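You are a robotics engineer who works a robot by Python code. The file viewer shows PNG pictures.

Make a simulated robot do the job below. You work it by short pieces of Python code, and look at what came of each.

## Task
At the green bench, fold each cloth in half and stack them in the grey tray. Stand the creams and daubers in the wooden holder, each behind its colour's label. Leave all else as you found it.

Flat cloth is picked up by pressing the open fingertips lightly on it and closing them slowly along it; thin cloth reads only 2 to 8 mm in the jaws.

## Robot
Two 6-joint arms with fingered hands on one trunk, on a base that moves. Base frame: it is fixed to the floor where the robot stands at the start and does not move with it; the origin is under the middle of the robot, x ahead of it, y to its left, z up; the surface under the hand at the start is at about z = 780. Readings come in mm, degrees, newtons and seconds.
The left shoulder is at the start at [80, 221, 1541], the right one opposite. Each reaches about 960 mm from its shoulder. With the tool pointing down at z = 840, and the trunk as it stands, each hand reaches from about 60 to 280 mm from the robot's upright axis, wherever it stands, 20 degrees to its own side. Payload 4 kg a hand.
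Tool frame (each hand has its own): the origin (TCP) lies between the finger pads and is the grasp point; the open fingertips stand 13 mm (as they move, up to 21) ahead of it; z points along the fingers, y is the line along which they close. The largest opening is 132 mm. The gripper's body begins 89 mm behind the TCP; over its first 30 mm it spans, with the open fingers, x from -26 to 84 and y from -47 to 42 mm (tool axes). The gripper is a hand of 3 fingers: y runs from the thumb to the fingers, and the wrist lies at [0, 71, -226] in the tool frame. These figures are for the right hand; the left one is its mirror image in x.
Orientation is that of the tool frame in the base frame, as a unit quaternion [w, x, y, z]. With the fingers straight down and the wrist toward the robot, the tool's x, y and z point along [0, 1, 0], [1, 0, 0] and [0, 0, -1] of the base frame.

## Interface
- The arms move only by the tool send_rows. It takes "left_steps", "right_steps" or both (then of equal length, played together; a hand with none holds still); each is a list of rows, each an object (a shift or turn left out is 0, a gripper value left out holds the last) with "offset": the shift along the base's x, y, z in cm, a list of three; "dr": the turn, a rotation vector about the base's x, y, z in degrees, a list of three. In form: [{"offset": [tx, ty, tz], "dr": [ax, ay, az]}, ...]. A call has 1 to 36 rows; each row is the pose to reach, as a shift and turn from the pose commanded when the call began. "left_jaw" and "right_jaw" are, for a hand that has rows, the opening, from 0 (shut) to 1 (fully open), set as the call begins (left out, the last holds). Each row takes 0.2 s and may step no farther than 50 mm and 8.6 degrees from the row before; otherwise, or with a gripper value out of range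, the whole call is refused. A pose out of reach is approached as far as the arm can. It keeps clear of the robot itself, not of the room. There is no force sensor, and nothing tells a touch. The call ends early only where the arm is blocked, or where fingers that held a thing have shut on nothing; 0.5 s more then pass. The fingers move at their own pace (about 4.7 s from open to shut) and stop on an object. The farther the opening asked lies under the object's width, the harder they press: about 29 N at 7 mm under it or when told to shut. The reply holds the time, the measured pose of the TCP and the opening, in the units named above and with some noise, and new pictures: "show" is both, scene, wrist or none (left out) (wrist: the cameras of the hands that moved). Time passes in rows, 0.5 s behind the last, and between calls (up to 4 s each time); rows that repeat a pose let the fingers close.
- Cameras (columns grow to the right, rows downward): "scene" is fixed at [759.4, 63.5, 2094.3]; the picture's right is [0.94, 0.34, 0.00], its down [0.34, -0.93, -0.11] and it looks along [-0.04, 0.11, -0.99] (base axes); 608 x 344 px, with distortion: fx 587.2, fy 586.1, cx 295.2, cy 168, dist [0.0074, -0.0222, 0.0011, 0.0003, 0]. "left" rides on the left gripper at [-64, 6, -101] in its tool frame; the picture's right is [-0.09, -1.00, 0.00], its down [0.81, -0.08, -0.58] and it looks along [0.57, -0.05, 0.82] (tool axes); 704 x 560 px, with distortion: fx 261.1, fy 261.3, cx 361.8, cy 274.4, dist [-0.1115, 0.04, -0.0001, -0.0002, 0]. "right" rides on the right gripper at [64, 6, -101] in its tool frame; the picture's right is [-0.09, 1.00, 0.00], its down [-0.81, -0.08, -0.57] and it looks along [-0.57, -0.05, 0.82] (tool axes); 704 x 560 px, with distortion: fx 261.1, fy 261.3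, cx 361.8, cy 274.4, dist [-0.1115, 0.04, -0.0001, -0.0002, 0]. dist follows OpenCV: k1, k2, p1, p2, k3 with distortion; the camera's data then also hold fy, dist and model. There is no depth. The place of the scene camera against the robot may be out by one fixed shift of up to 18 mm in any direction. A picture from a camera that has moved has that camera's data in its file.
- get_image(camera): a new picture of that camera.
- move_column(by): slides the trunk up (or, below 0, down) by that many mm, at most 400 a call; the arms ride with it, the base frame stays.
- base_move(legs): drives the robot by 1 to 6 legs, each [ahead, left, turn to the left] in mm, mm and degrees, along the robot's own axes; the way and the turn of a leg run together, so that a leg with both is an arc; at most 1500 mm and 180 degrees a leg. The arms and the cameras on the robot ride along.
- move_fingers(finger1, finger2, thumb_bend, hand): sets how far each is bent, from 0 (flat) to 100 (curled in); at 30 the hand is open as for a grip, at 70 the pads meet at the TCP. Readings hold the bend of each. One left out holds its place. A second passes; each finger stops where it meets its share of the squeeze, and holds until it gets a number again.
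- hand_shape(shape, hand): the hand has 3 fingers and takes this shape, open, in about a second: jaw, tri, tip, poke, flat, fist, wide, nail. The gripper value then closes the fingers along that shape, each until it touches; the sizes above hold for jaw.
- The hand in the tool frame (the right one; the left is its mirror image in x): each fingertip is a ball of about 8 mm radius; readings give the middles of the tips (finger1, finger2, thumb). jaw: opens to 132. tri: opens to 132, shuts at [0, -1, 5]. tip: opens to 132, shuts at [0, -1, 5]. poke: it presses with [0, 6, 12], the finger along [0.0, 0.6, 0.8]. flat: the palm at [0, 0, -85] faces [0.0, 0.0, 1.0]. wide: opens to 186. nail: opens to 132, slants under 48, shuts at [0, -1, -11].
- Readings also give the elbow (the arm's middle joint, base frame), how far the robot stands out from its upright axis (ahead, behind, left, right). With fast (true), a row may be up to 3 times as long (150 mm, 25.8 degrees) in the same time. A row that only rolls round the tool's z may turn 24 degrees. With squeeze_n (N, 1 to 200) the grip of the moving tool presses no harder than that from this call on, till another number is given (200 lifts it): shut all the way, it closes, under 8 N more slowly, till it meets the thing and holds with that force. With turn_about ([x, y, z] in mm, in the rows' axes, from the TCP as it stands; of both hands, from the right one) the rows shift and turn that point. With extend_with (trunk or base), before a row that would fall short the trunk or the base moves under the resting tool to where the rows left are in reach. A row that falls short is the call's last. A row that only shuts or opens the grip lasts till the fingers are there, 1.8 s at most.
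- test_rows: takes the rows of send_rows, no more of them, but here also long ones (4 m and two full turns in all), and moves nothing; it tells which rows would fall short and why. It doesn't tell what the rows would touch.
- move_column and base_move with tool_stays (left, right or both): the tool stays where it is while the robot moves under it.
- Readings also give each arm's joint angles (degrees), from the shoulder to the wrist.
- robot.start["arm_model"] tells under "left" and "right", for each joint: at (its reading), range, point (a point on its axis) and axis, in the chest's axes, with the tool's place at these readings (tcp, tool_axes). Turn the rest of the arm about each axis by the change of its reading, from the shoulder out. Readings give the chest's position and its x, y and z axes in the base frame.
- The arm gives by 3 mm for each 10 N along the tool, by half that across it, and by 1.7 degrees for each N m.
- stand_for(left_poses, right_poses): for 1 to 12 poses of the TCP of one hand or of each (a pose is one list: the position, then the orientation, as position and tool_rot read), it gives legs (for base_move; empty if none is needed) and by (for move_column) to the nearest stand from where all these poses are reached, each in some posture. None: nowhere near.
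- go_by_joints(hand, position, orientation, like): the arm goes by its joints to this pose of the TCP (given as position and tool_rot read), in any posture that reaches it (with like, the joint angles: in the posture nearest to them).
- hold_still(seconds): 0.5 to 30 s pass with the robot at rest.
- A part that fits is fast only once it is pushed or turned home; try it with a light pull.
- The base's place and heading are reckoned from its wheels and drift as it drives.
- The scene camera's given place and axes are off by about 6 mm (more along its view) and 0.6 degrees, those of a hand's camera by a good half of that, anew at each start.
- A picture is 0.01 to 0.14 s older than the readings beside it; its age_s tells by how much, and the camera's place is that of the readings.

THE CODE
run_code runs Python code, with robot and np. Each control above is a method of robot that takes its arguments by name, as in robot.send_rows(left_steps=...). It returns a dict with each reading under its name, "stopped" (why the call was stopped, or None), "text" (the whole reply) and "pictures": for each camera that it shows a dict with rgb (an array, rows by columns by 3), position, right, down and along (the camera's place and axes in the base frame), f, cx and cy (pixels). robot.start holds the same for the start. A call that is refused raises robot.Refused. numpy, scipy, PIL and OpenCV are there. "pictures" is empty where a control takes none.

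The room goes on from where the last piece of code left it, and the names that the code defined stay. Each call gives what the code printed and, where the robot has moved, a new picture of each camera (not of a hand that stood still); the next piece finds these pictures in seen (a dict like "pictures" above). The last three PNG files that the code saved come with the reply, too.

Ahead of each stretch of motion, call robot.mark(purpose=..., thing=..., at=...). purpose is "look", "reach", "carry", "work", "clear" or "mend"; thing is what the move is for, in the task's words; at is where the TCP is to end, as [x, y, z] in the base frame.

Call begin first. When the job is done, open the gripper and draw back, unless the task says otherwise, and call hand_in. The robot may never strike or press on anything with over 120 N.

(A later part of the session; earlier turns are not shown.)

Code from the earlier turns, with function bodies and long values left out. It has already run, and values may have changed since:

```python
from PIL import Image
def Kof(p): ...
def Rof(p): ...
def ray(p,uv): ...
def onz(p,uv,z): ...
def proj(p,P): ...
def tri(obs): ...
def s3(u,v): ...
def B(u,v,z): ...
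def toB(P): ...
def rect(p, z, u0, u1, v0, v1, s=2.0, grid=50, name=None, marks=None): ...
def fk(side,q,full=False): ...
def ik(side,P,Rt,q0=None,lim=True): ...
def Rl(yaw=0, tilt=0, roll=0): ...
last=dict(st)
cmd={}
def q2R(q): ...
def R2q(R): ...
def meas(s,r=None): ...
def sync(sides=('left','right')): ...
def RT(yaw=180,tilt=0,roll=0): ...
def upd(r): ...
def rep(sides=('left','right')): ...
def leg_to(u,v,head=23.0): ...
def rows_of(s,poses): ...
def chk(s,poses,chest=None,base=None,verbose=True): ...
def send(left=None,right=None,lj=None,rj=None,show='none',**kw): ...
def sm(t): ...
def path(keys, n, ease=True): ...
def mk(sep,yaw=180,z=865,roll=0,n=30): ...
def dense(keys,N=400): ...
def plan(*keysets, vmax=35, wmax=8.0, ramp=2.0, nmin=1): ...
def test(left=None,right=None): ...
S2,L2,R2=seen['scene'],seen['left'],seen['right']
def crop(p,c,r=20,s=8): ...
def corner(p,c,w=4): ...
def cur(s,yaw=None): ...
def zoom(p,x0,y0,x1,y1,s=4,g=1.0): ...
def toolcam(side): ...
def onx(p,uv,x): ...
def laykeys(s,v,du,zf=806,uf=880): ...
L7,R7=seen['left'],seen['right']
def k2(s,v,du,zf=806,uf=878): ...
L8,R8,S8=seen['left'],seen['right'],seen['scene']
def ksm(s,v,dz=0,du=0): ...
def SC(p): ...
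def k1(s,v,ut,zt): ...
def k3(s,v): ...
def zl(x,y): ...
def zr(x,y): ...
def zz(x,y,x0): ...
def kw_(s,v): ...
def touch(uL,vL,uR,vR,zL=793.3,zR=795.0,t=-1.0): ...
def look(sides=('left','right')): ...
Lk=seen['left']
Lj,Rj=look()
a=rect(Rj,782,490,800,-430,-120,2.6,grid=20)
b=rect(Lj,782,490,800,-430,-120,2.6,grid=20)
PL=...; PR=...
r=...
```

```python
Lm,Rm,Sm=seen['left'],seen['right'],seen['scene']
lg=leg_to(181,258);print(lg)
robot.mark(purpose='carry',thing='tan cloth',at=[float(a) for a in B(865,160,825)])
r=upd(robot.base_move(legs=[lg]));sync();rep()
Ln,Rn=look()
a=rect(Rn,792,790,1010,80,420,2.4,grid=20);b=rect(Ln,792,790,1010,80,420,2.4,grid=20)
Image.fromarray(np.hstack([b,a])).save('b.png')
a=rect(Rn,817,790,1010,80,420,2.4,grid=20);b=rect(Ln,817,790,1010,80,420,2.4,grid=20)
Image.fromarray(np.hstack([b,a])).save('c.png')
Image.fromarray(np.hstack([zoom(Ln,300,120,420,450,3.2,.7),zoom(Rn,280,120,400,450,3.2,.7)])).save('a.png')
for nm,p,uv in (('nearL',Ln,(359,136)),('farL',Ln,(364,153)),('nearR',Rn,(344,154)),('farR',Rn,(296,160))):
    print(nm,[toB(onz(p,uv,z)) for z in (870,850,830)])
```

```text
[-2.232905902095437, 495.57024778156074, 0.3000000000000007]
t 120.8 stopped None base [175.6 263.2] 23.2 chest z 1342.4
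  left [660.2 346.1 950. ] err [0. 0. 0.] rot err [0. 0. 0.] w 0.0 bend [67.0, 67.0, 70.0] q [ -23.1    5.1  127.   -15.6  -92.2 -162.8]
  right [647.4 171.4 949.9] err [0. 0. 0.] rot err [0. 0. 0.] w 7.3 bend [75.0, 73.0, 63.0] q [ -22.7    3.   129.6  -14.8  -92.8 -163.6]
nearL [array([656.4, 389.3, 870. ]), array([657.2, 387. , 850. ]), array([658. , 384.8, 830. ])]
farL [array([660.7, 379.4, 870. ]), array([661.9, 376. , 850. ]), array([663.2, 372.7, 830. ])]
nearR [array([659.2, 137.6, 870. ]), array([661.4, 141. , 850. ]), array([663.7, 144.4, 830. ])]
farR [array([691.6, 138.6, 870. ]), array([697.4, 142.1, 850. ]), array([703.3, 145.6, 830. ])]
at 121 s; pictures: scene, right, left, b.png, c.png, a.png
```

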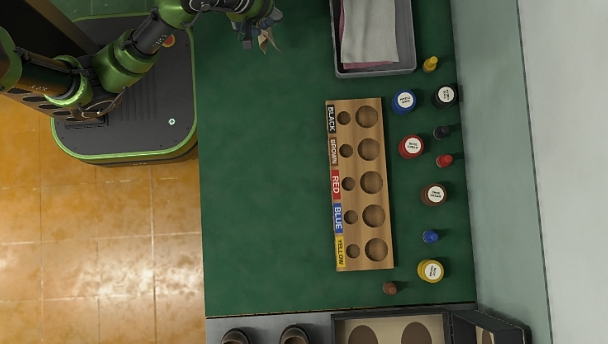

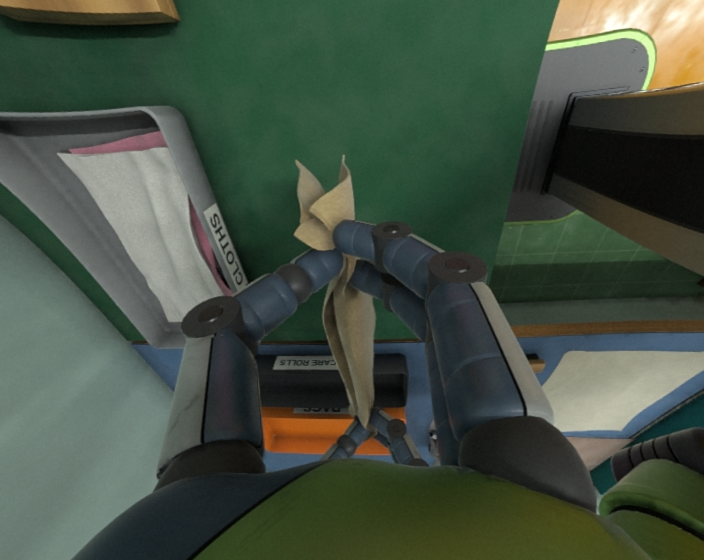

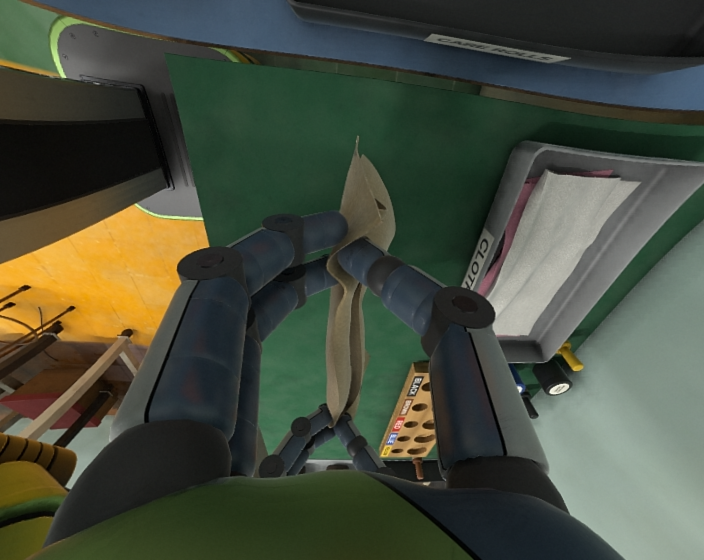

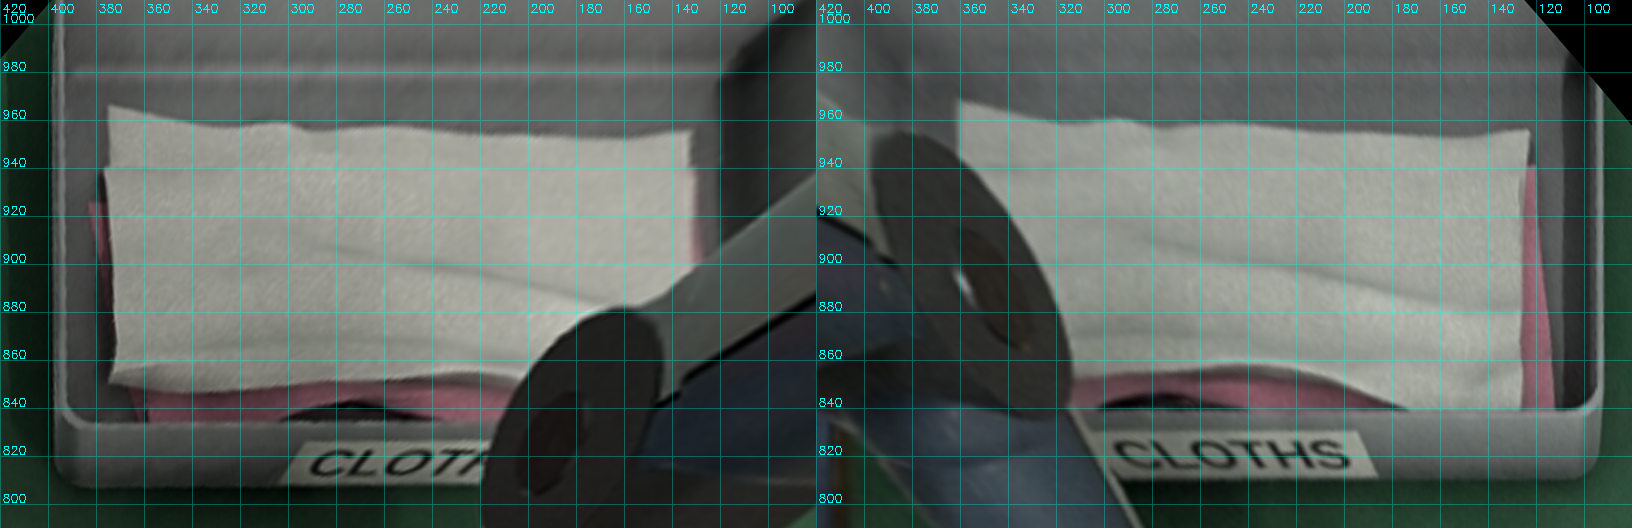

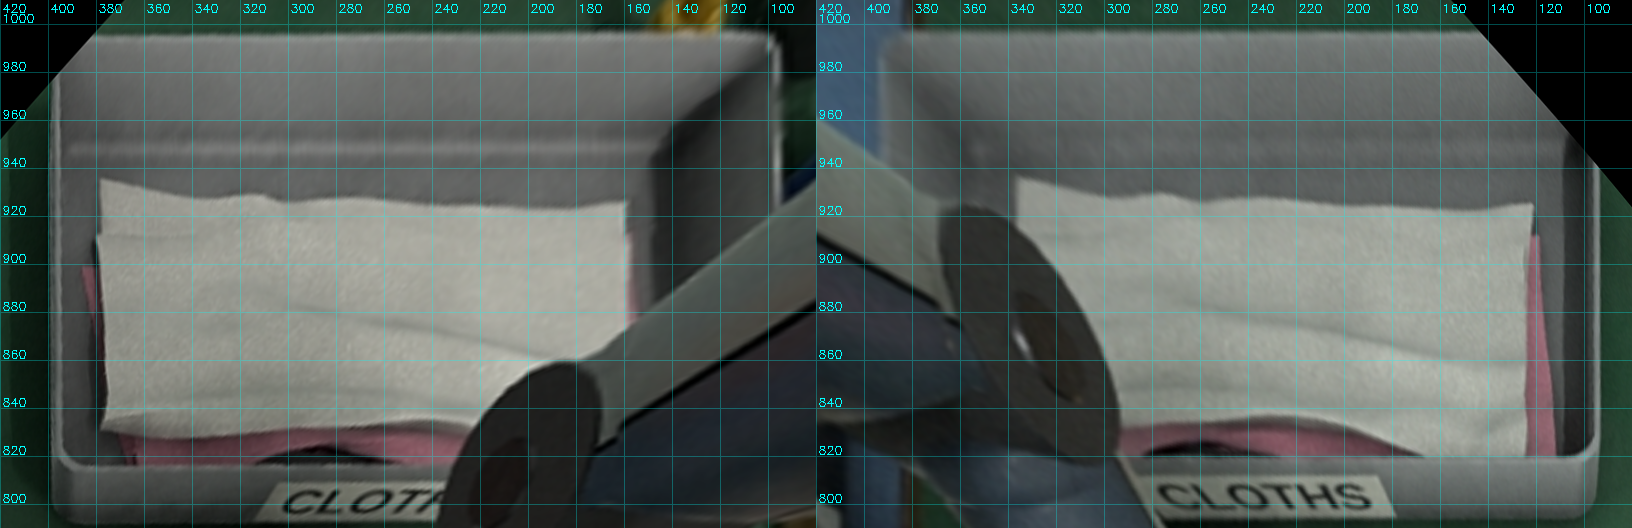

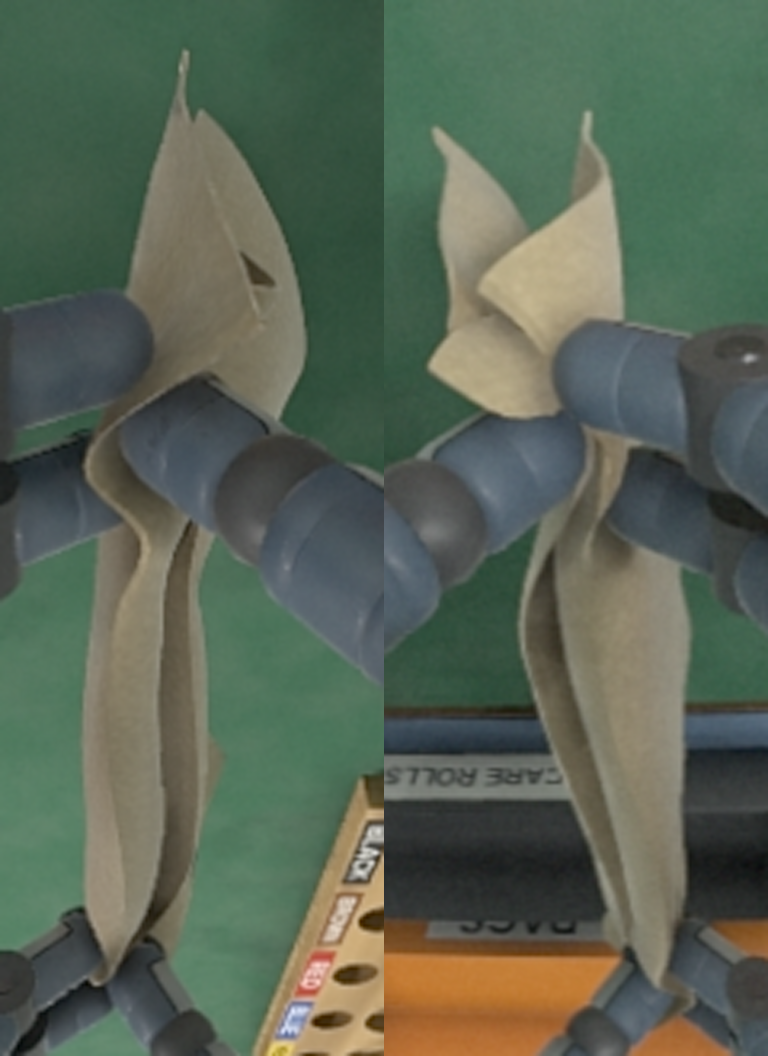

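```python
def k1(s,v,du):
    y=180 if s=='right' else -180
    c=cur(s)
    return [(0,*c),(.45,800+du,(c[1]+v)/2,958,y,8,0),(.75,915+du,v,948,y,15,0),(.88,940+du,v,922,y,15,0),(1,930+du,v,890,y,15,0)]
PL,PR=plan(k1('left',331,5),k1('right',156,-6),vmax=26,ramp=2.5)
if test(PL,PR):
    r=send(PL,PR,show='wrist');rep()
    Lo,Ro=r['pictures']['left'],r['pictures']['right']
    Image.fromarray(np.hstack([zoom(Lo,280,110,440,450,3.2,.7),zoom(Ro,270,110,430,450,3.2,.7)])).save('a.png')
```

```text
t 124.6 stopped None base [175.6 263.2] 23.2 chest z 1342.4
  left [935.1 330.4 889.7] err [ 0.1 -0.6 -0.3] rot err [-0.3  0.2 -0.1] w 0.0 bend [68.0, 67.0, 70.0] q [ -15.6   31.6   72.9  -15.7  -51.5 -161.1]
  right [924.1 155.5 889.9] err [ 0.1 -0.5 -0.1] rot err [-0.  -0.   0.2] w 7.3 bend [75.0, 73.0, 63.0] q [ -11.9   28.    78.9  -12.6  -53.  -165.3]
at 125 s; pictures: scene, right, left, a.png
```

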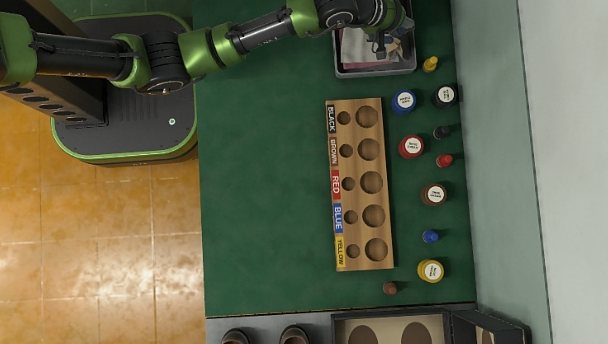

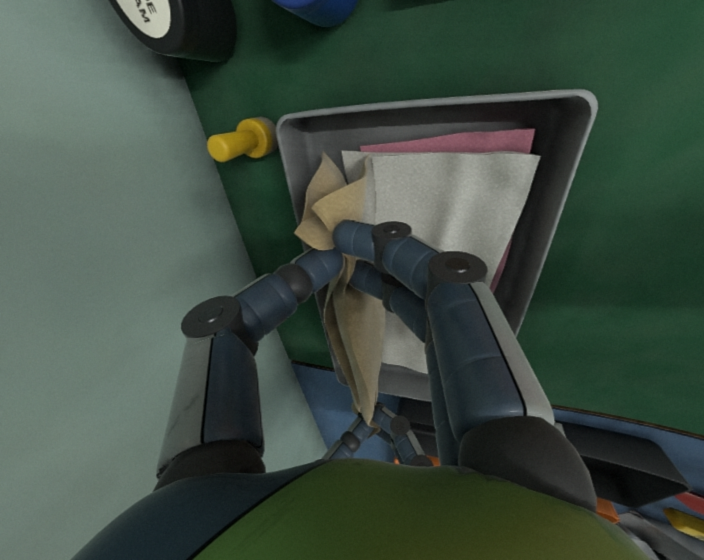

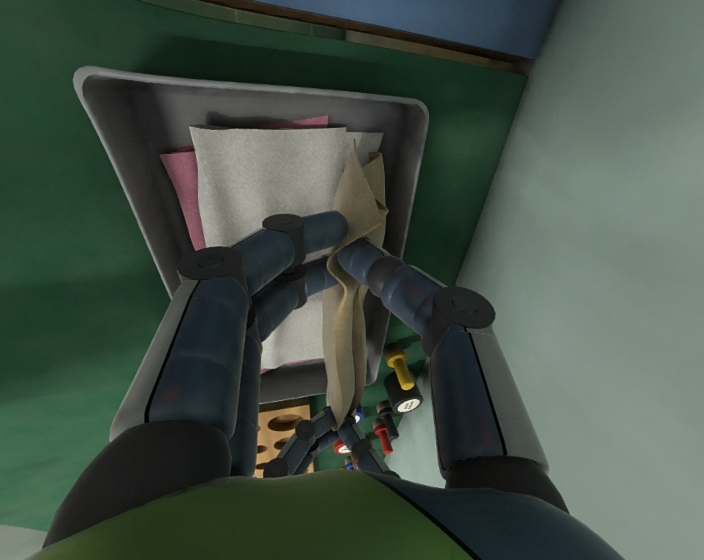

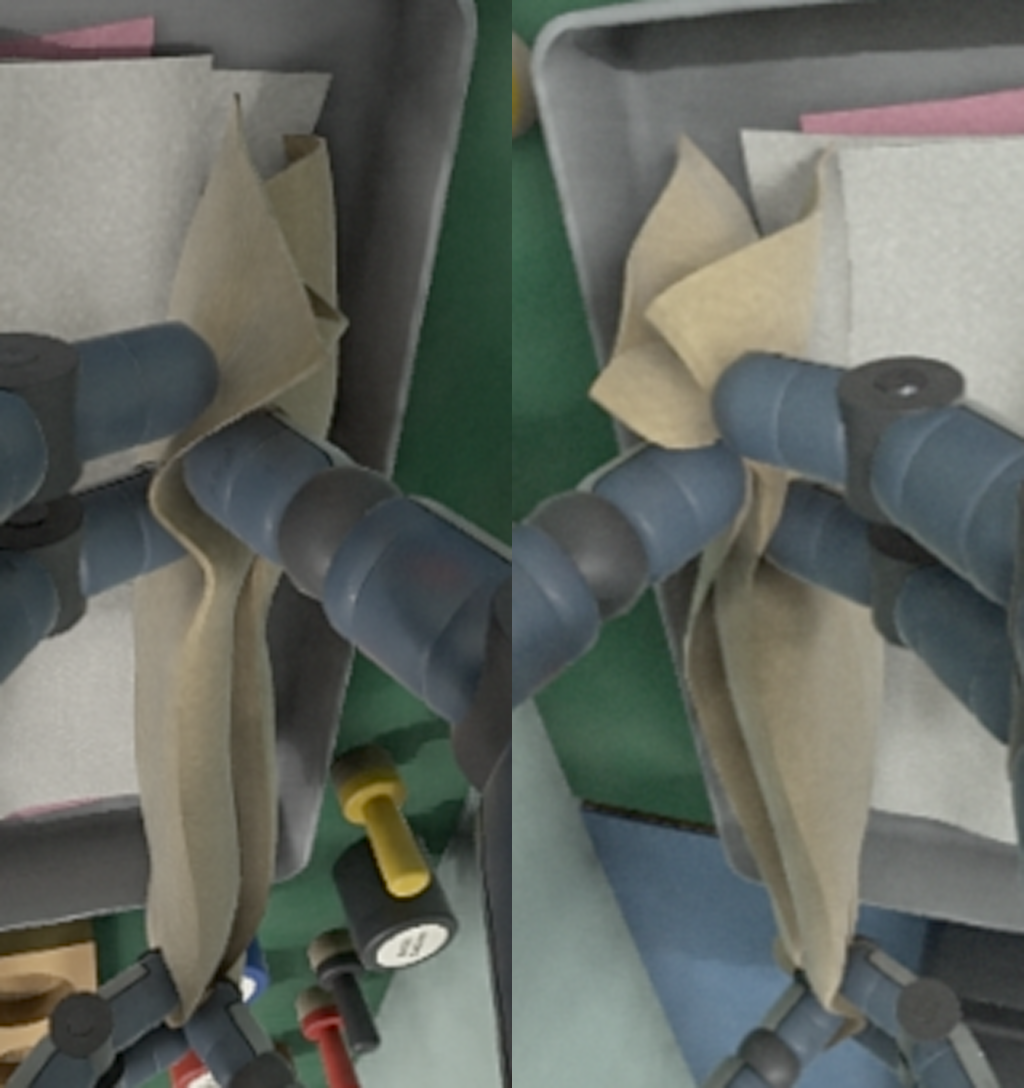

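```python
kl=[(0,*cur('left')),(.22,917,331,879,-180,15,0),(.65,887,331,850,-180,15,0),(1,866,331,829,-180,14,0)]
kr=[(0,*cur('right')),(.22,914,156,872,180,15,0),(.65,884,156,846,180,15,0),(1,860,156,829,180,14,0)]
PL,PR=plan(kl,kr,vmax=14,ramp=1.5)
if test(PL,PR):
    r=send(PL,PR,show='wrist');rep()
    Lo,Ro=r['pictures']['left'],r['pictures']['right']
    Image.fromarray(np.hstack([zoom(Lo,300,140,540,460,3.4,.7),zoom(Ro,190,140,430,460,3.4,.7)])).save('a.png')
```

```text
t 127.4 stopped None base [175.6 263.2] 23.2 chest z 1342.4
  left [866.3 330.  828.9] err [ 0.3 -1.  -0.1] rot err [-0.2  0.1 -0. ] w 0.0 bend [68.0, 67.0, 70.0] q [ -17.5   20.1   81.2  -18.1  -49.8 -157.8]
  right [859.7 155.5 828.6] err [-0.3 -0.5 -0.4] rot err [-0.1 -0.1  0.3] w 7.3 bend [75.0, 73.0, 63.0] q [ -13.4   17.    85.4  -14.5  -49.8 -162.5]
at 127 s; pictures: scene, right, left, a.png
```

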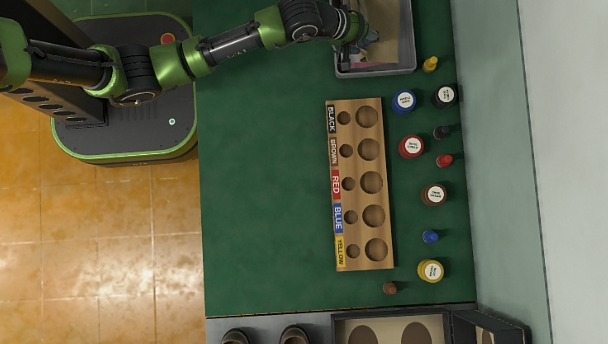

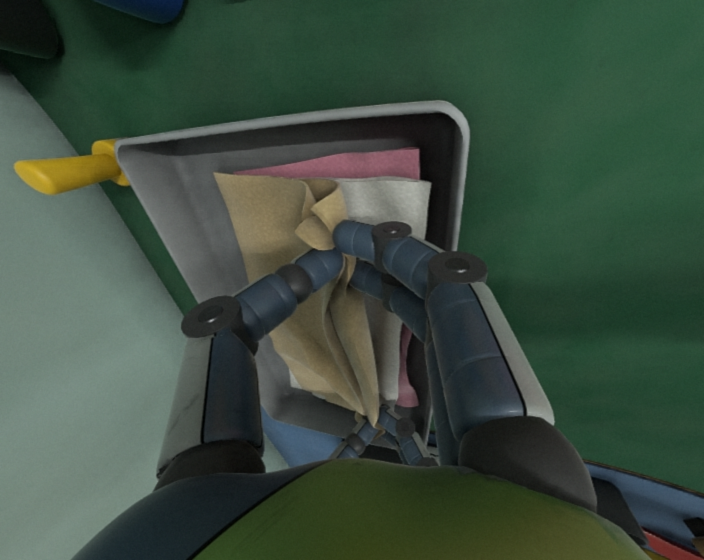

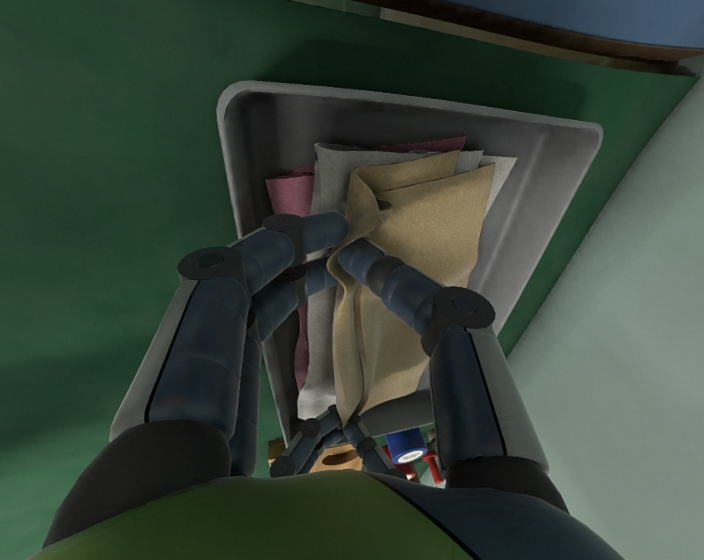

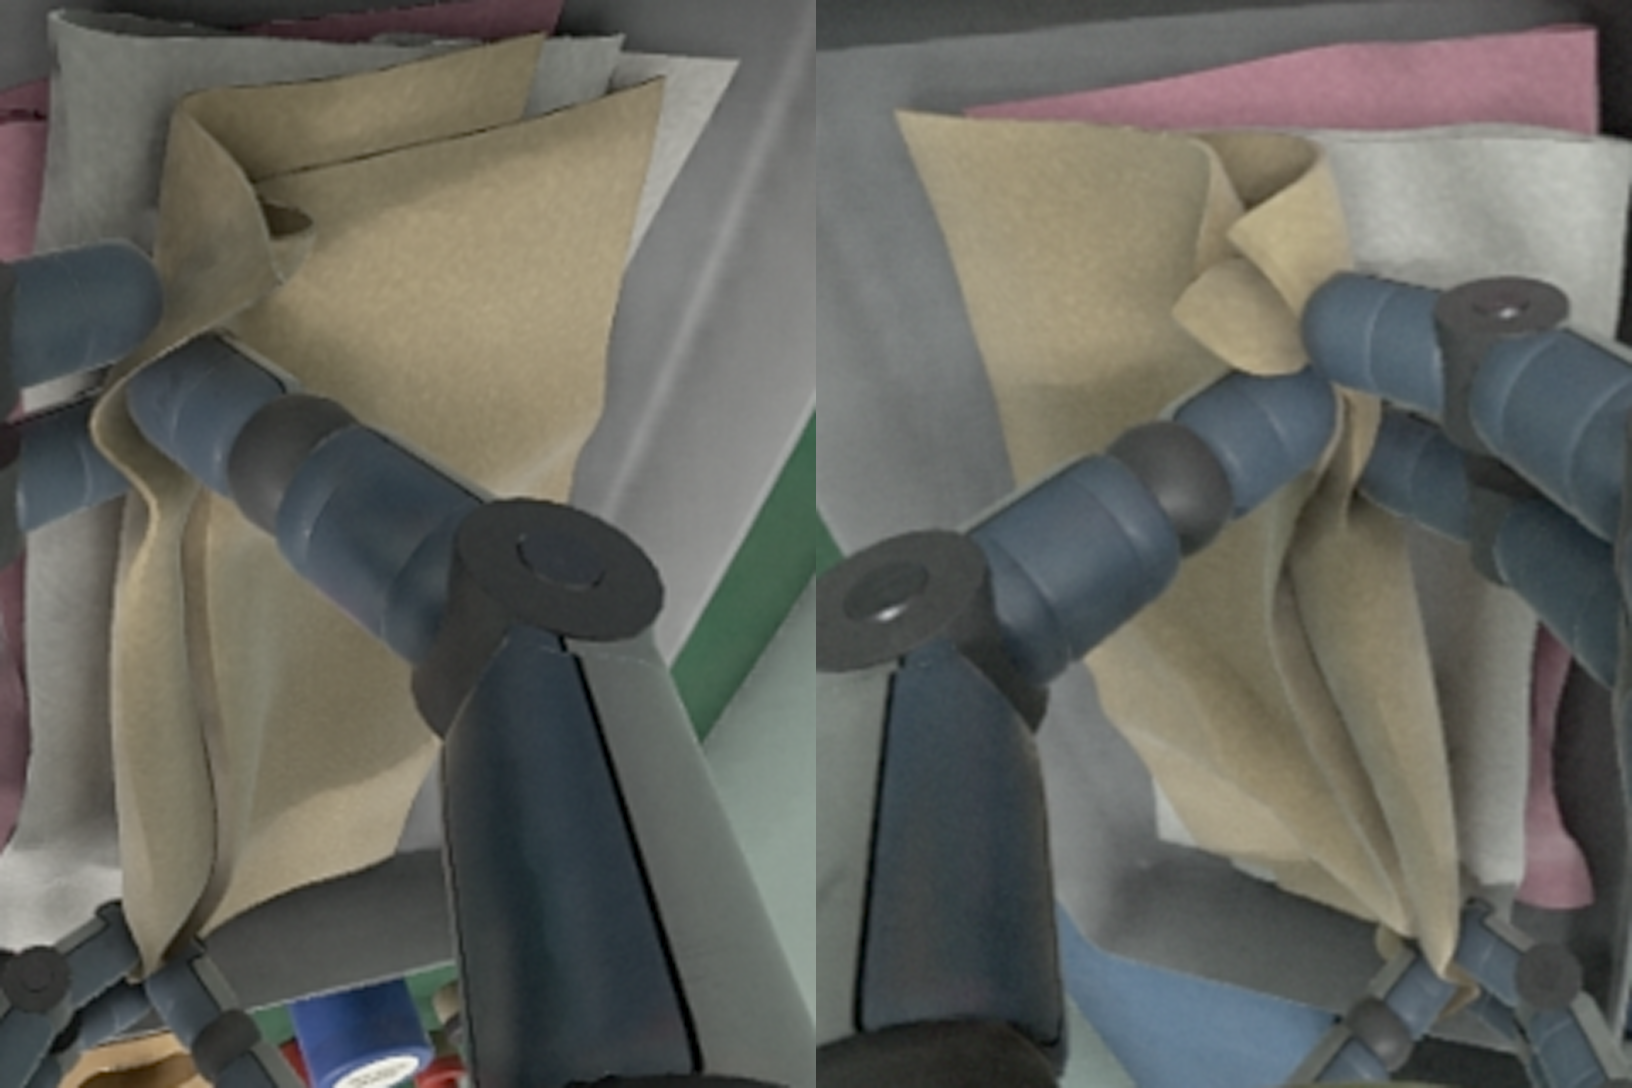

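```python
PL=[(B(u,331,z),RT(-180,14)) for u,z in ((862,828.5),(857,828),(854,828))];PR=[(B(u,156,z),RT(180,14)) for u,z in ((856,829),(851,829),(848,829))]
r=send(PL,PR)
robot.mark(purpose='clear',thing='tan cloth',at=[float(a) for a in B(865,158,880)])
def k3(s,v):
    c=np.array(cur(s))
    return [(0,*c),(.4,*(c+[-5,0,18,0,-1,0])),(.7,*(c+[-3,0,38,0,-4,0])),(1,c[0]+12,v,882,c[3],6,0)]
PL,PR=plan(k3('left',331),k3('right',158),vmax=16,ramp=1.5)
PL=[cmd['left']]*3+PL;PR=[cmd['right']]*3+PR
r=send(PL,PR,lj=26/132,rj=26/132,show='wrist');rep()
Lg,Rg=r['pictures']['left'],r['pictures']['right']
a=rect(Rg,796,790,1010,80,420,2.4,grid=20);b=rect(Lg,796,790,1010,80,420,2.4,grid=20)
Image.fromarray(np.hstack([b,a])).save('b.png')
Image.fromarray(np.hstack([zoom(Lg,270,110,500,430,3.5,.7),zoom(Rg,225,120,455,440,3.5,.7)])).save('a.png')
```

```text
t 132.9 stopped None base [175.6 263.2] 23.2 chest z 1342.4
  left [865.2 330.5 881.5] err [-0.8 -0.5 -0.5] rot err [-0.1  0.2  0. ] w 25.5 bend [62.0, 62.0, 62.0] q [ -16.6   26.1   83.3  -12.7  -65.1 -163.2]
  right [859.6 157.3 882.4] err [-0.4 -0.7  0.4] rot err [ 0.2 -0.2  0.1] w 24.8 bend [62.0, 62.0, 63.0] q [ -12.8   23.4   87.7  -10.2  -65.7 -166.5]
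at 133 s; pictures: scene, right, left, b.png, a.png
```

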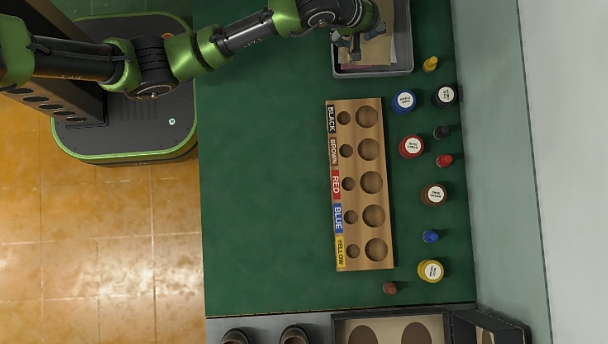

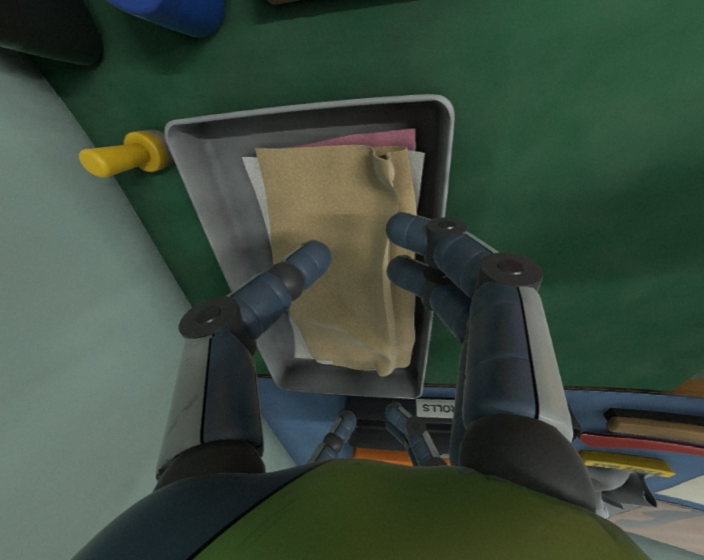

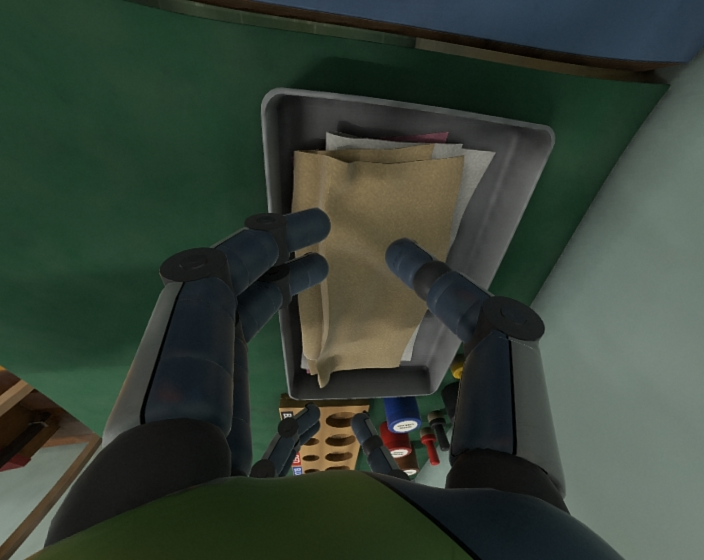

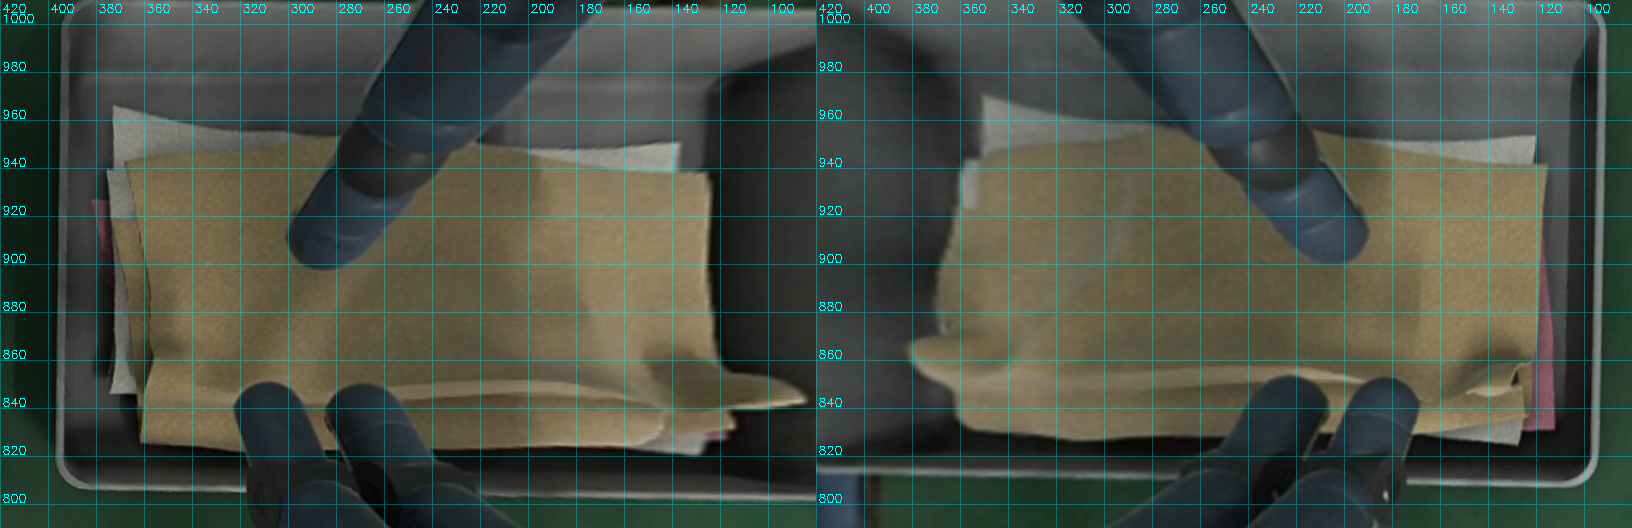

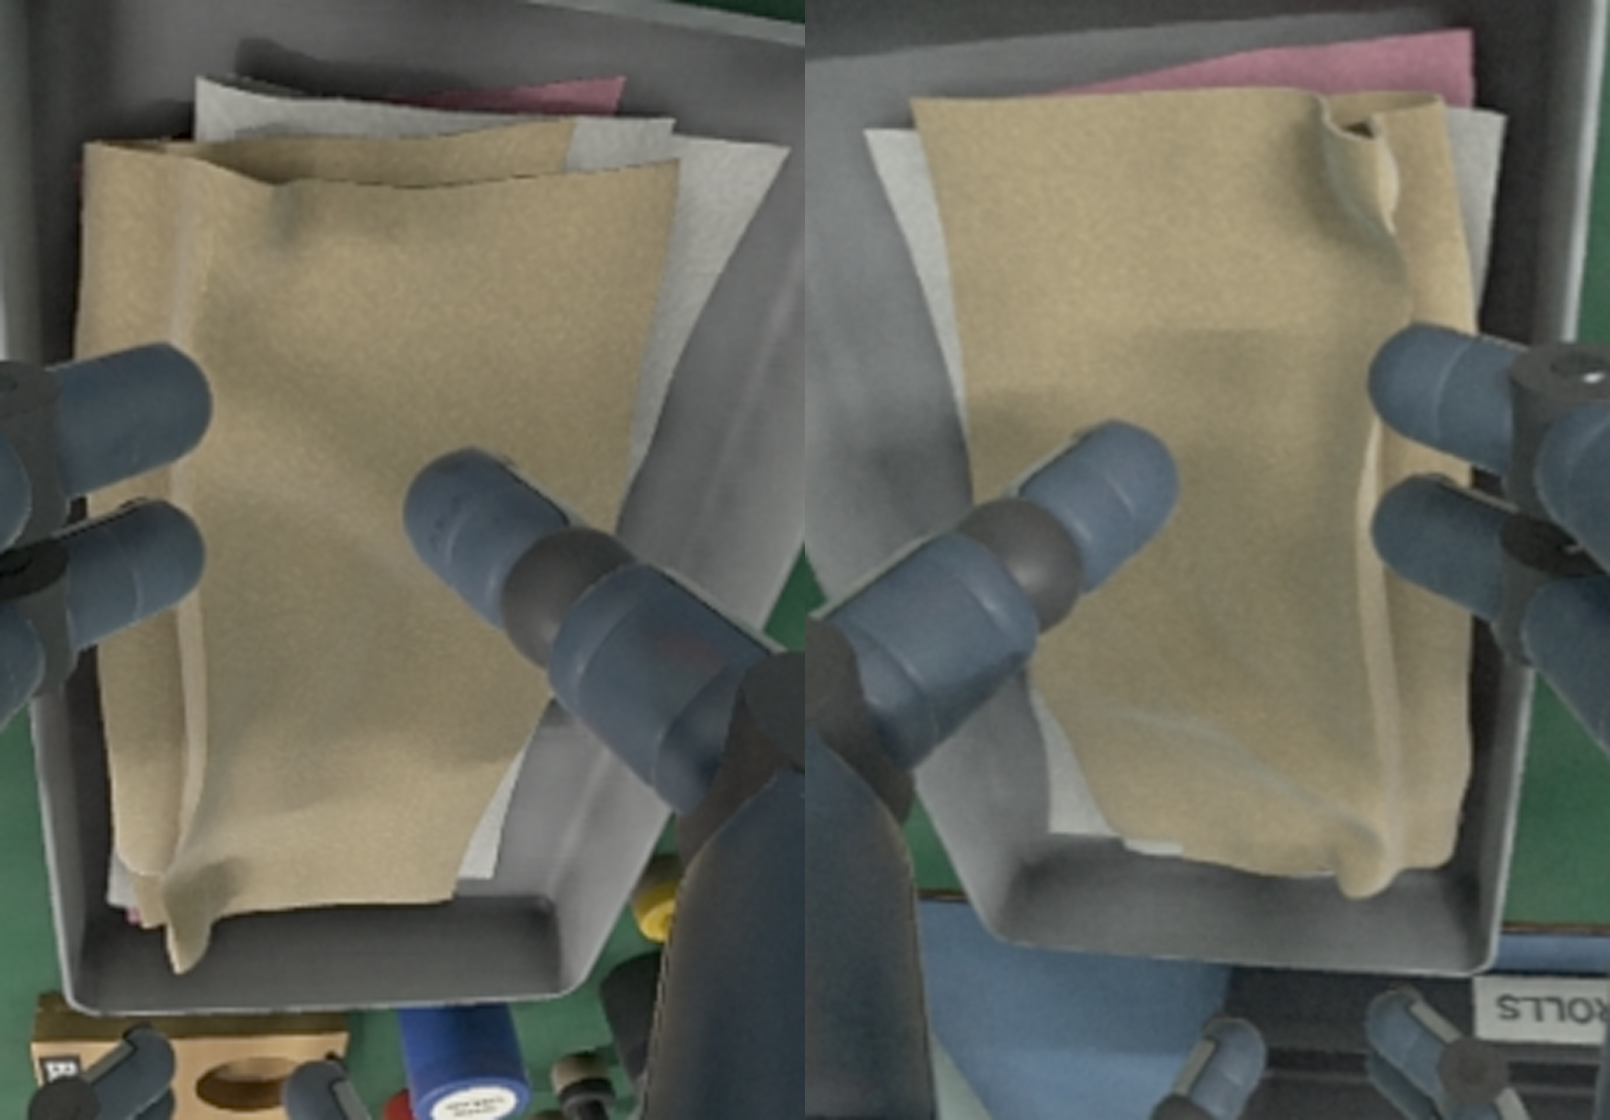

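```python
def ksm(s,v,dz=0,du=0):
    y=180 if s=='right' else -180
    return [(0,*cur(s)),(.35,898+du,v,842+dz,y,3,0),(.58,899+du,v,820+dz,y,3,0),(.8,883+du,v,815+dz,y,3,0),(1,868+du,v,809+dz,y,3,0)]
PL,PR=plan(ksm('left',335),ksm('right',143,1.5),vmax=15,ramp=1.5)
chk('left',PL);chk('right',PR)
if test(PL,PR):
    robot.mark(purpose='work',thing='tan cloth',at=[float(a) for a in PR[-1][0]])
    r=send(PL,PR,show='wrist');rep()
    Lg,Rg=r['pictures']['left'],r['pictures']['right']
    Image.fromarray(np.hstack([zoom(Lg,230,110,540,450,2.6,.7),zoom(Rg,180,120,490,460,2.6,.7)])).save('a.png')
```

```text
left n 10 maxstep 13.0 0.8 ikerr 0.0 qmin [ -16.2   27.2   62.5  -12.5  -64.1 -163.4] qmax [ -14.8   32.9   81.   -11.5  -53.6 -161.7] end [ -15.6   27.3   69.6  -12.4  -55.6 -161.7]
right n 10 maxstep 13.0 0.8 ikerr 0.0 qmin [ -12.7   24.8   66.4  -10.4  -65.  -167.6] qmax [ -10.3   30.8   84.8   -8.6  -54.7 -166.4] end [ -10.9   25.3   73.1   -9.3  -56.4 -166.5]
t 135.4 stopped None base [175.6 263.2] 23.2 chest z 1342.4
  left [868.5 334.  809.4] err [ 0.5 -1.   0.4] rot err [0.1 0.1 0. ] w 25.5 bend [62.0, 62.0, 62.0] q [ -15.9   26.9   70.8  -12.8  -56.3 -161.5]
  right [868.5 142.2 810.2] err [ 0.5 -0.8 -0.3] rot err [-0.1 -0.2  0.3] w 24.5 bend [62.0, 62.0, 63.0] q [ -10.8   24.4   74.7   -9.2  -56.6 -166.9]
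at 135 s; pictures: scene, right, left, a.png
```

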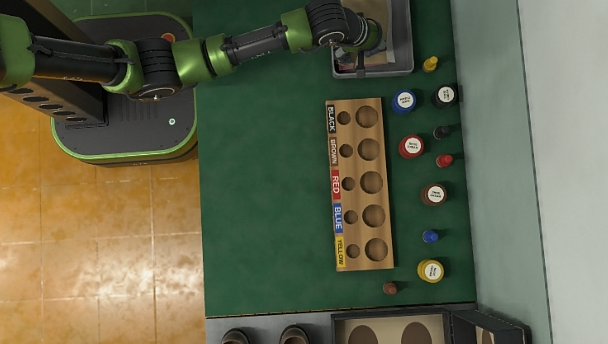

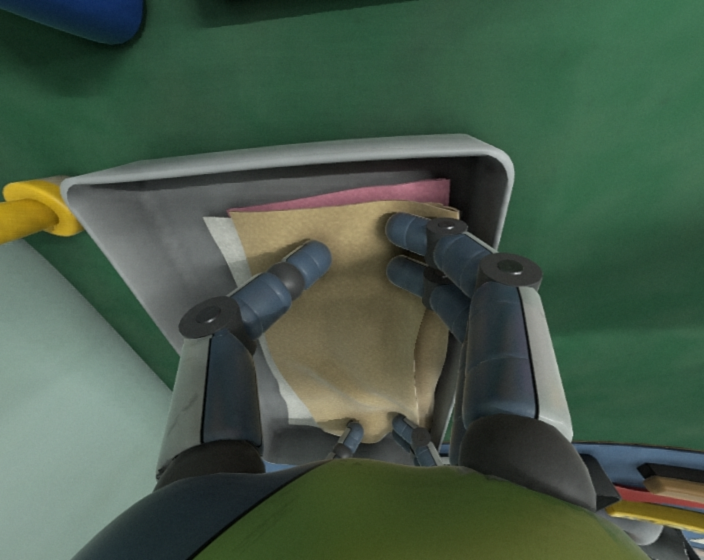

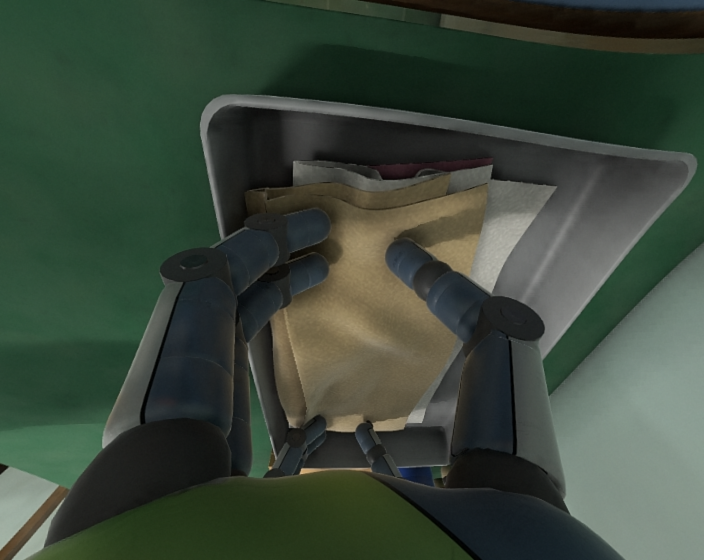

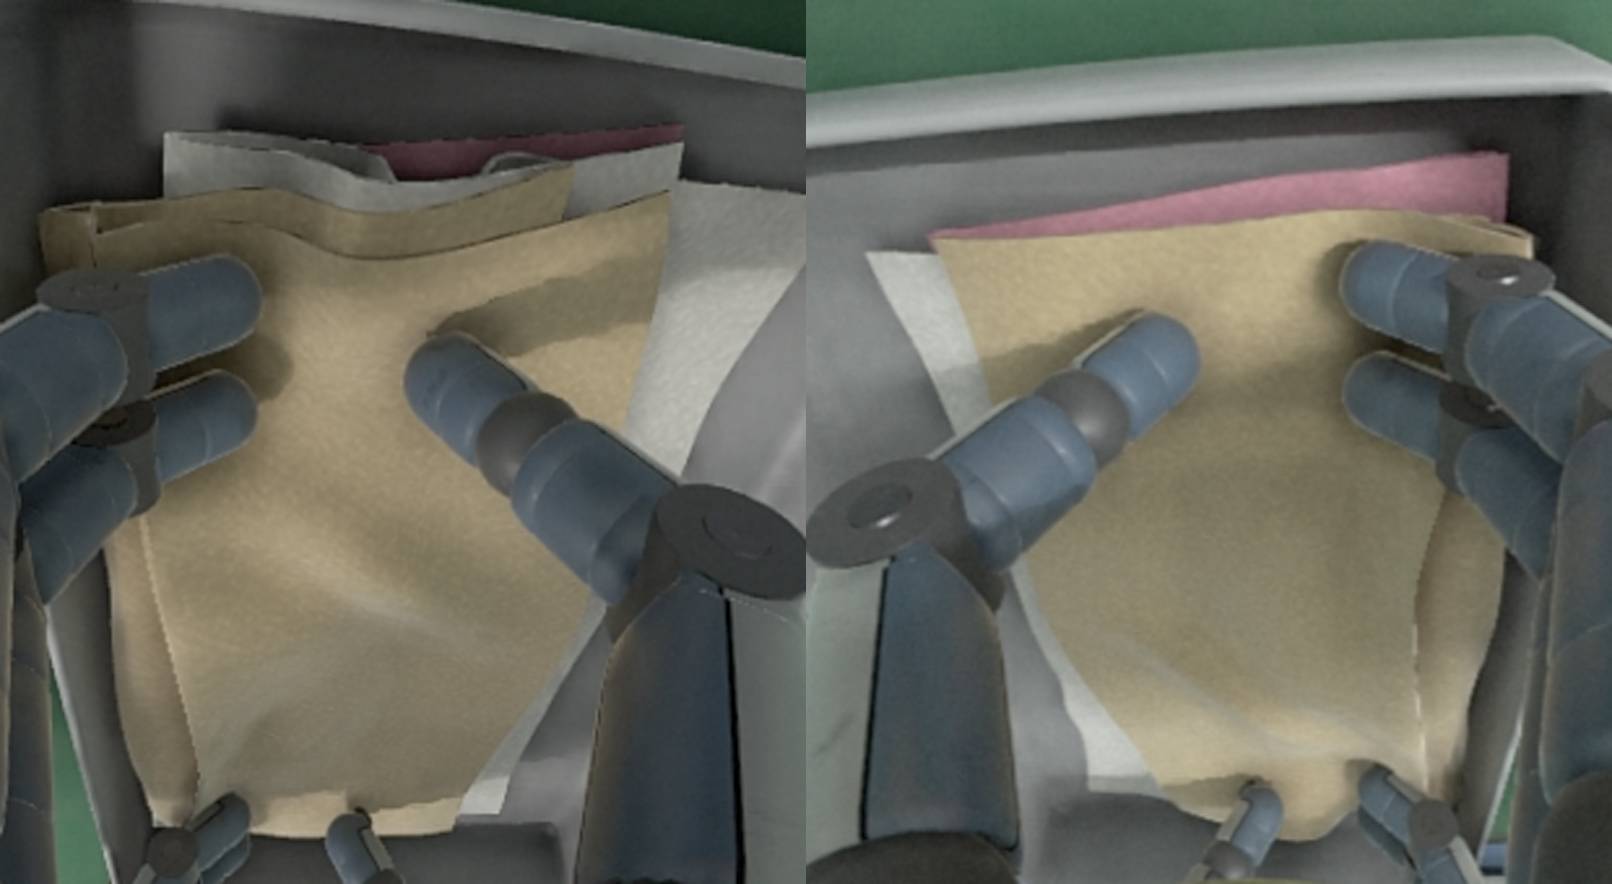

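```python
Image.fromarray(np.hstack([zoom(Rm,0,110,260,420,3,.7),zoom(Lm,444,40,704,350,3,.7)])).save('a.png')
Image.fromarray(np.hstack([zoom(R8,0,0,260,230,3.2,.7),zoom(R7,130,0,430,230,3.2,.7)])).save('b.png')
Image.fromarray(np.hstack([zoom(R2,0,240,200,460,3.6,.7),zoom(L2,504,270,704,490,3.6,.7)])).save('c.png')
```

```text
at 135 s; pictures: a.png, b.png, c.png
```

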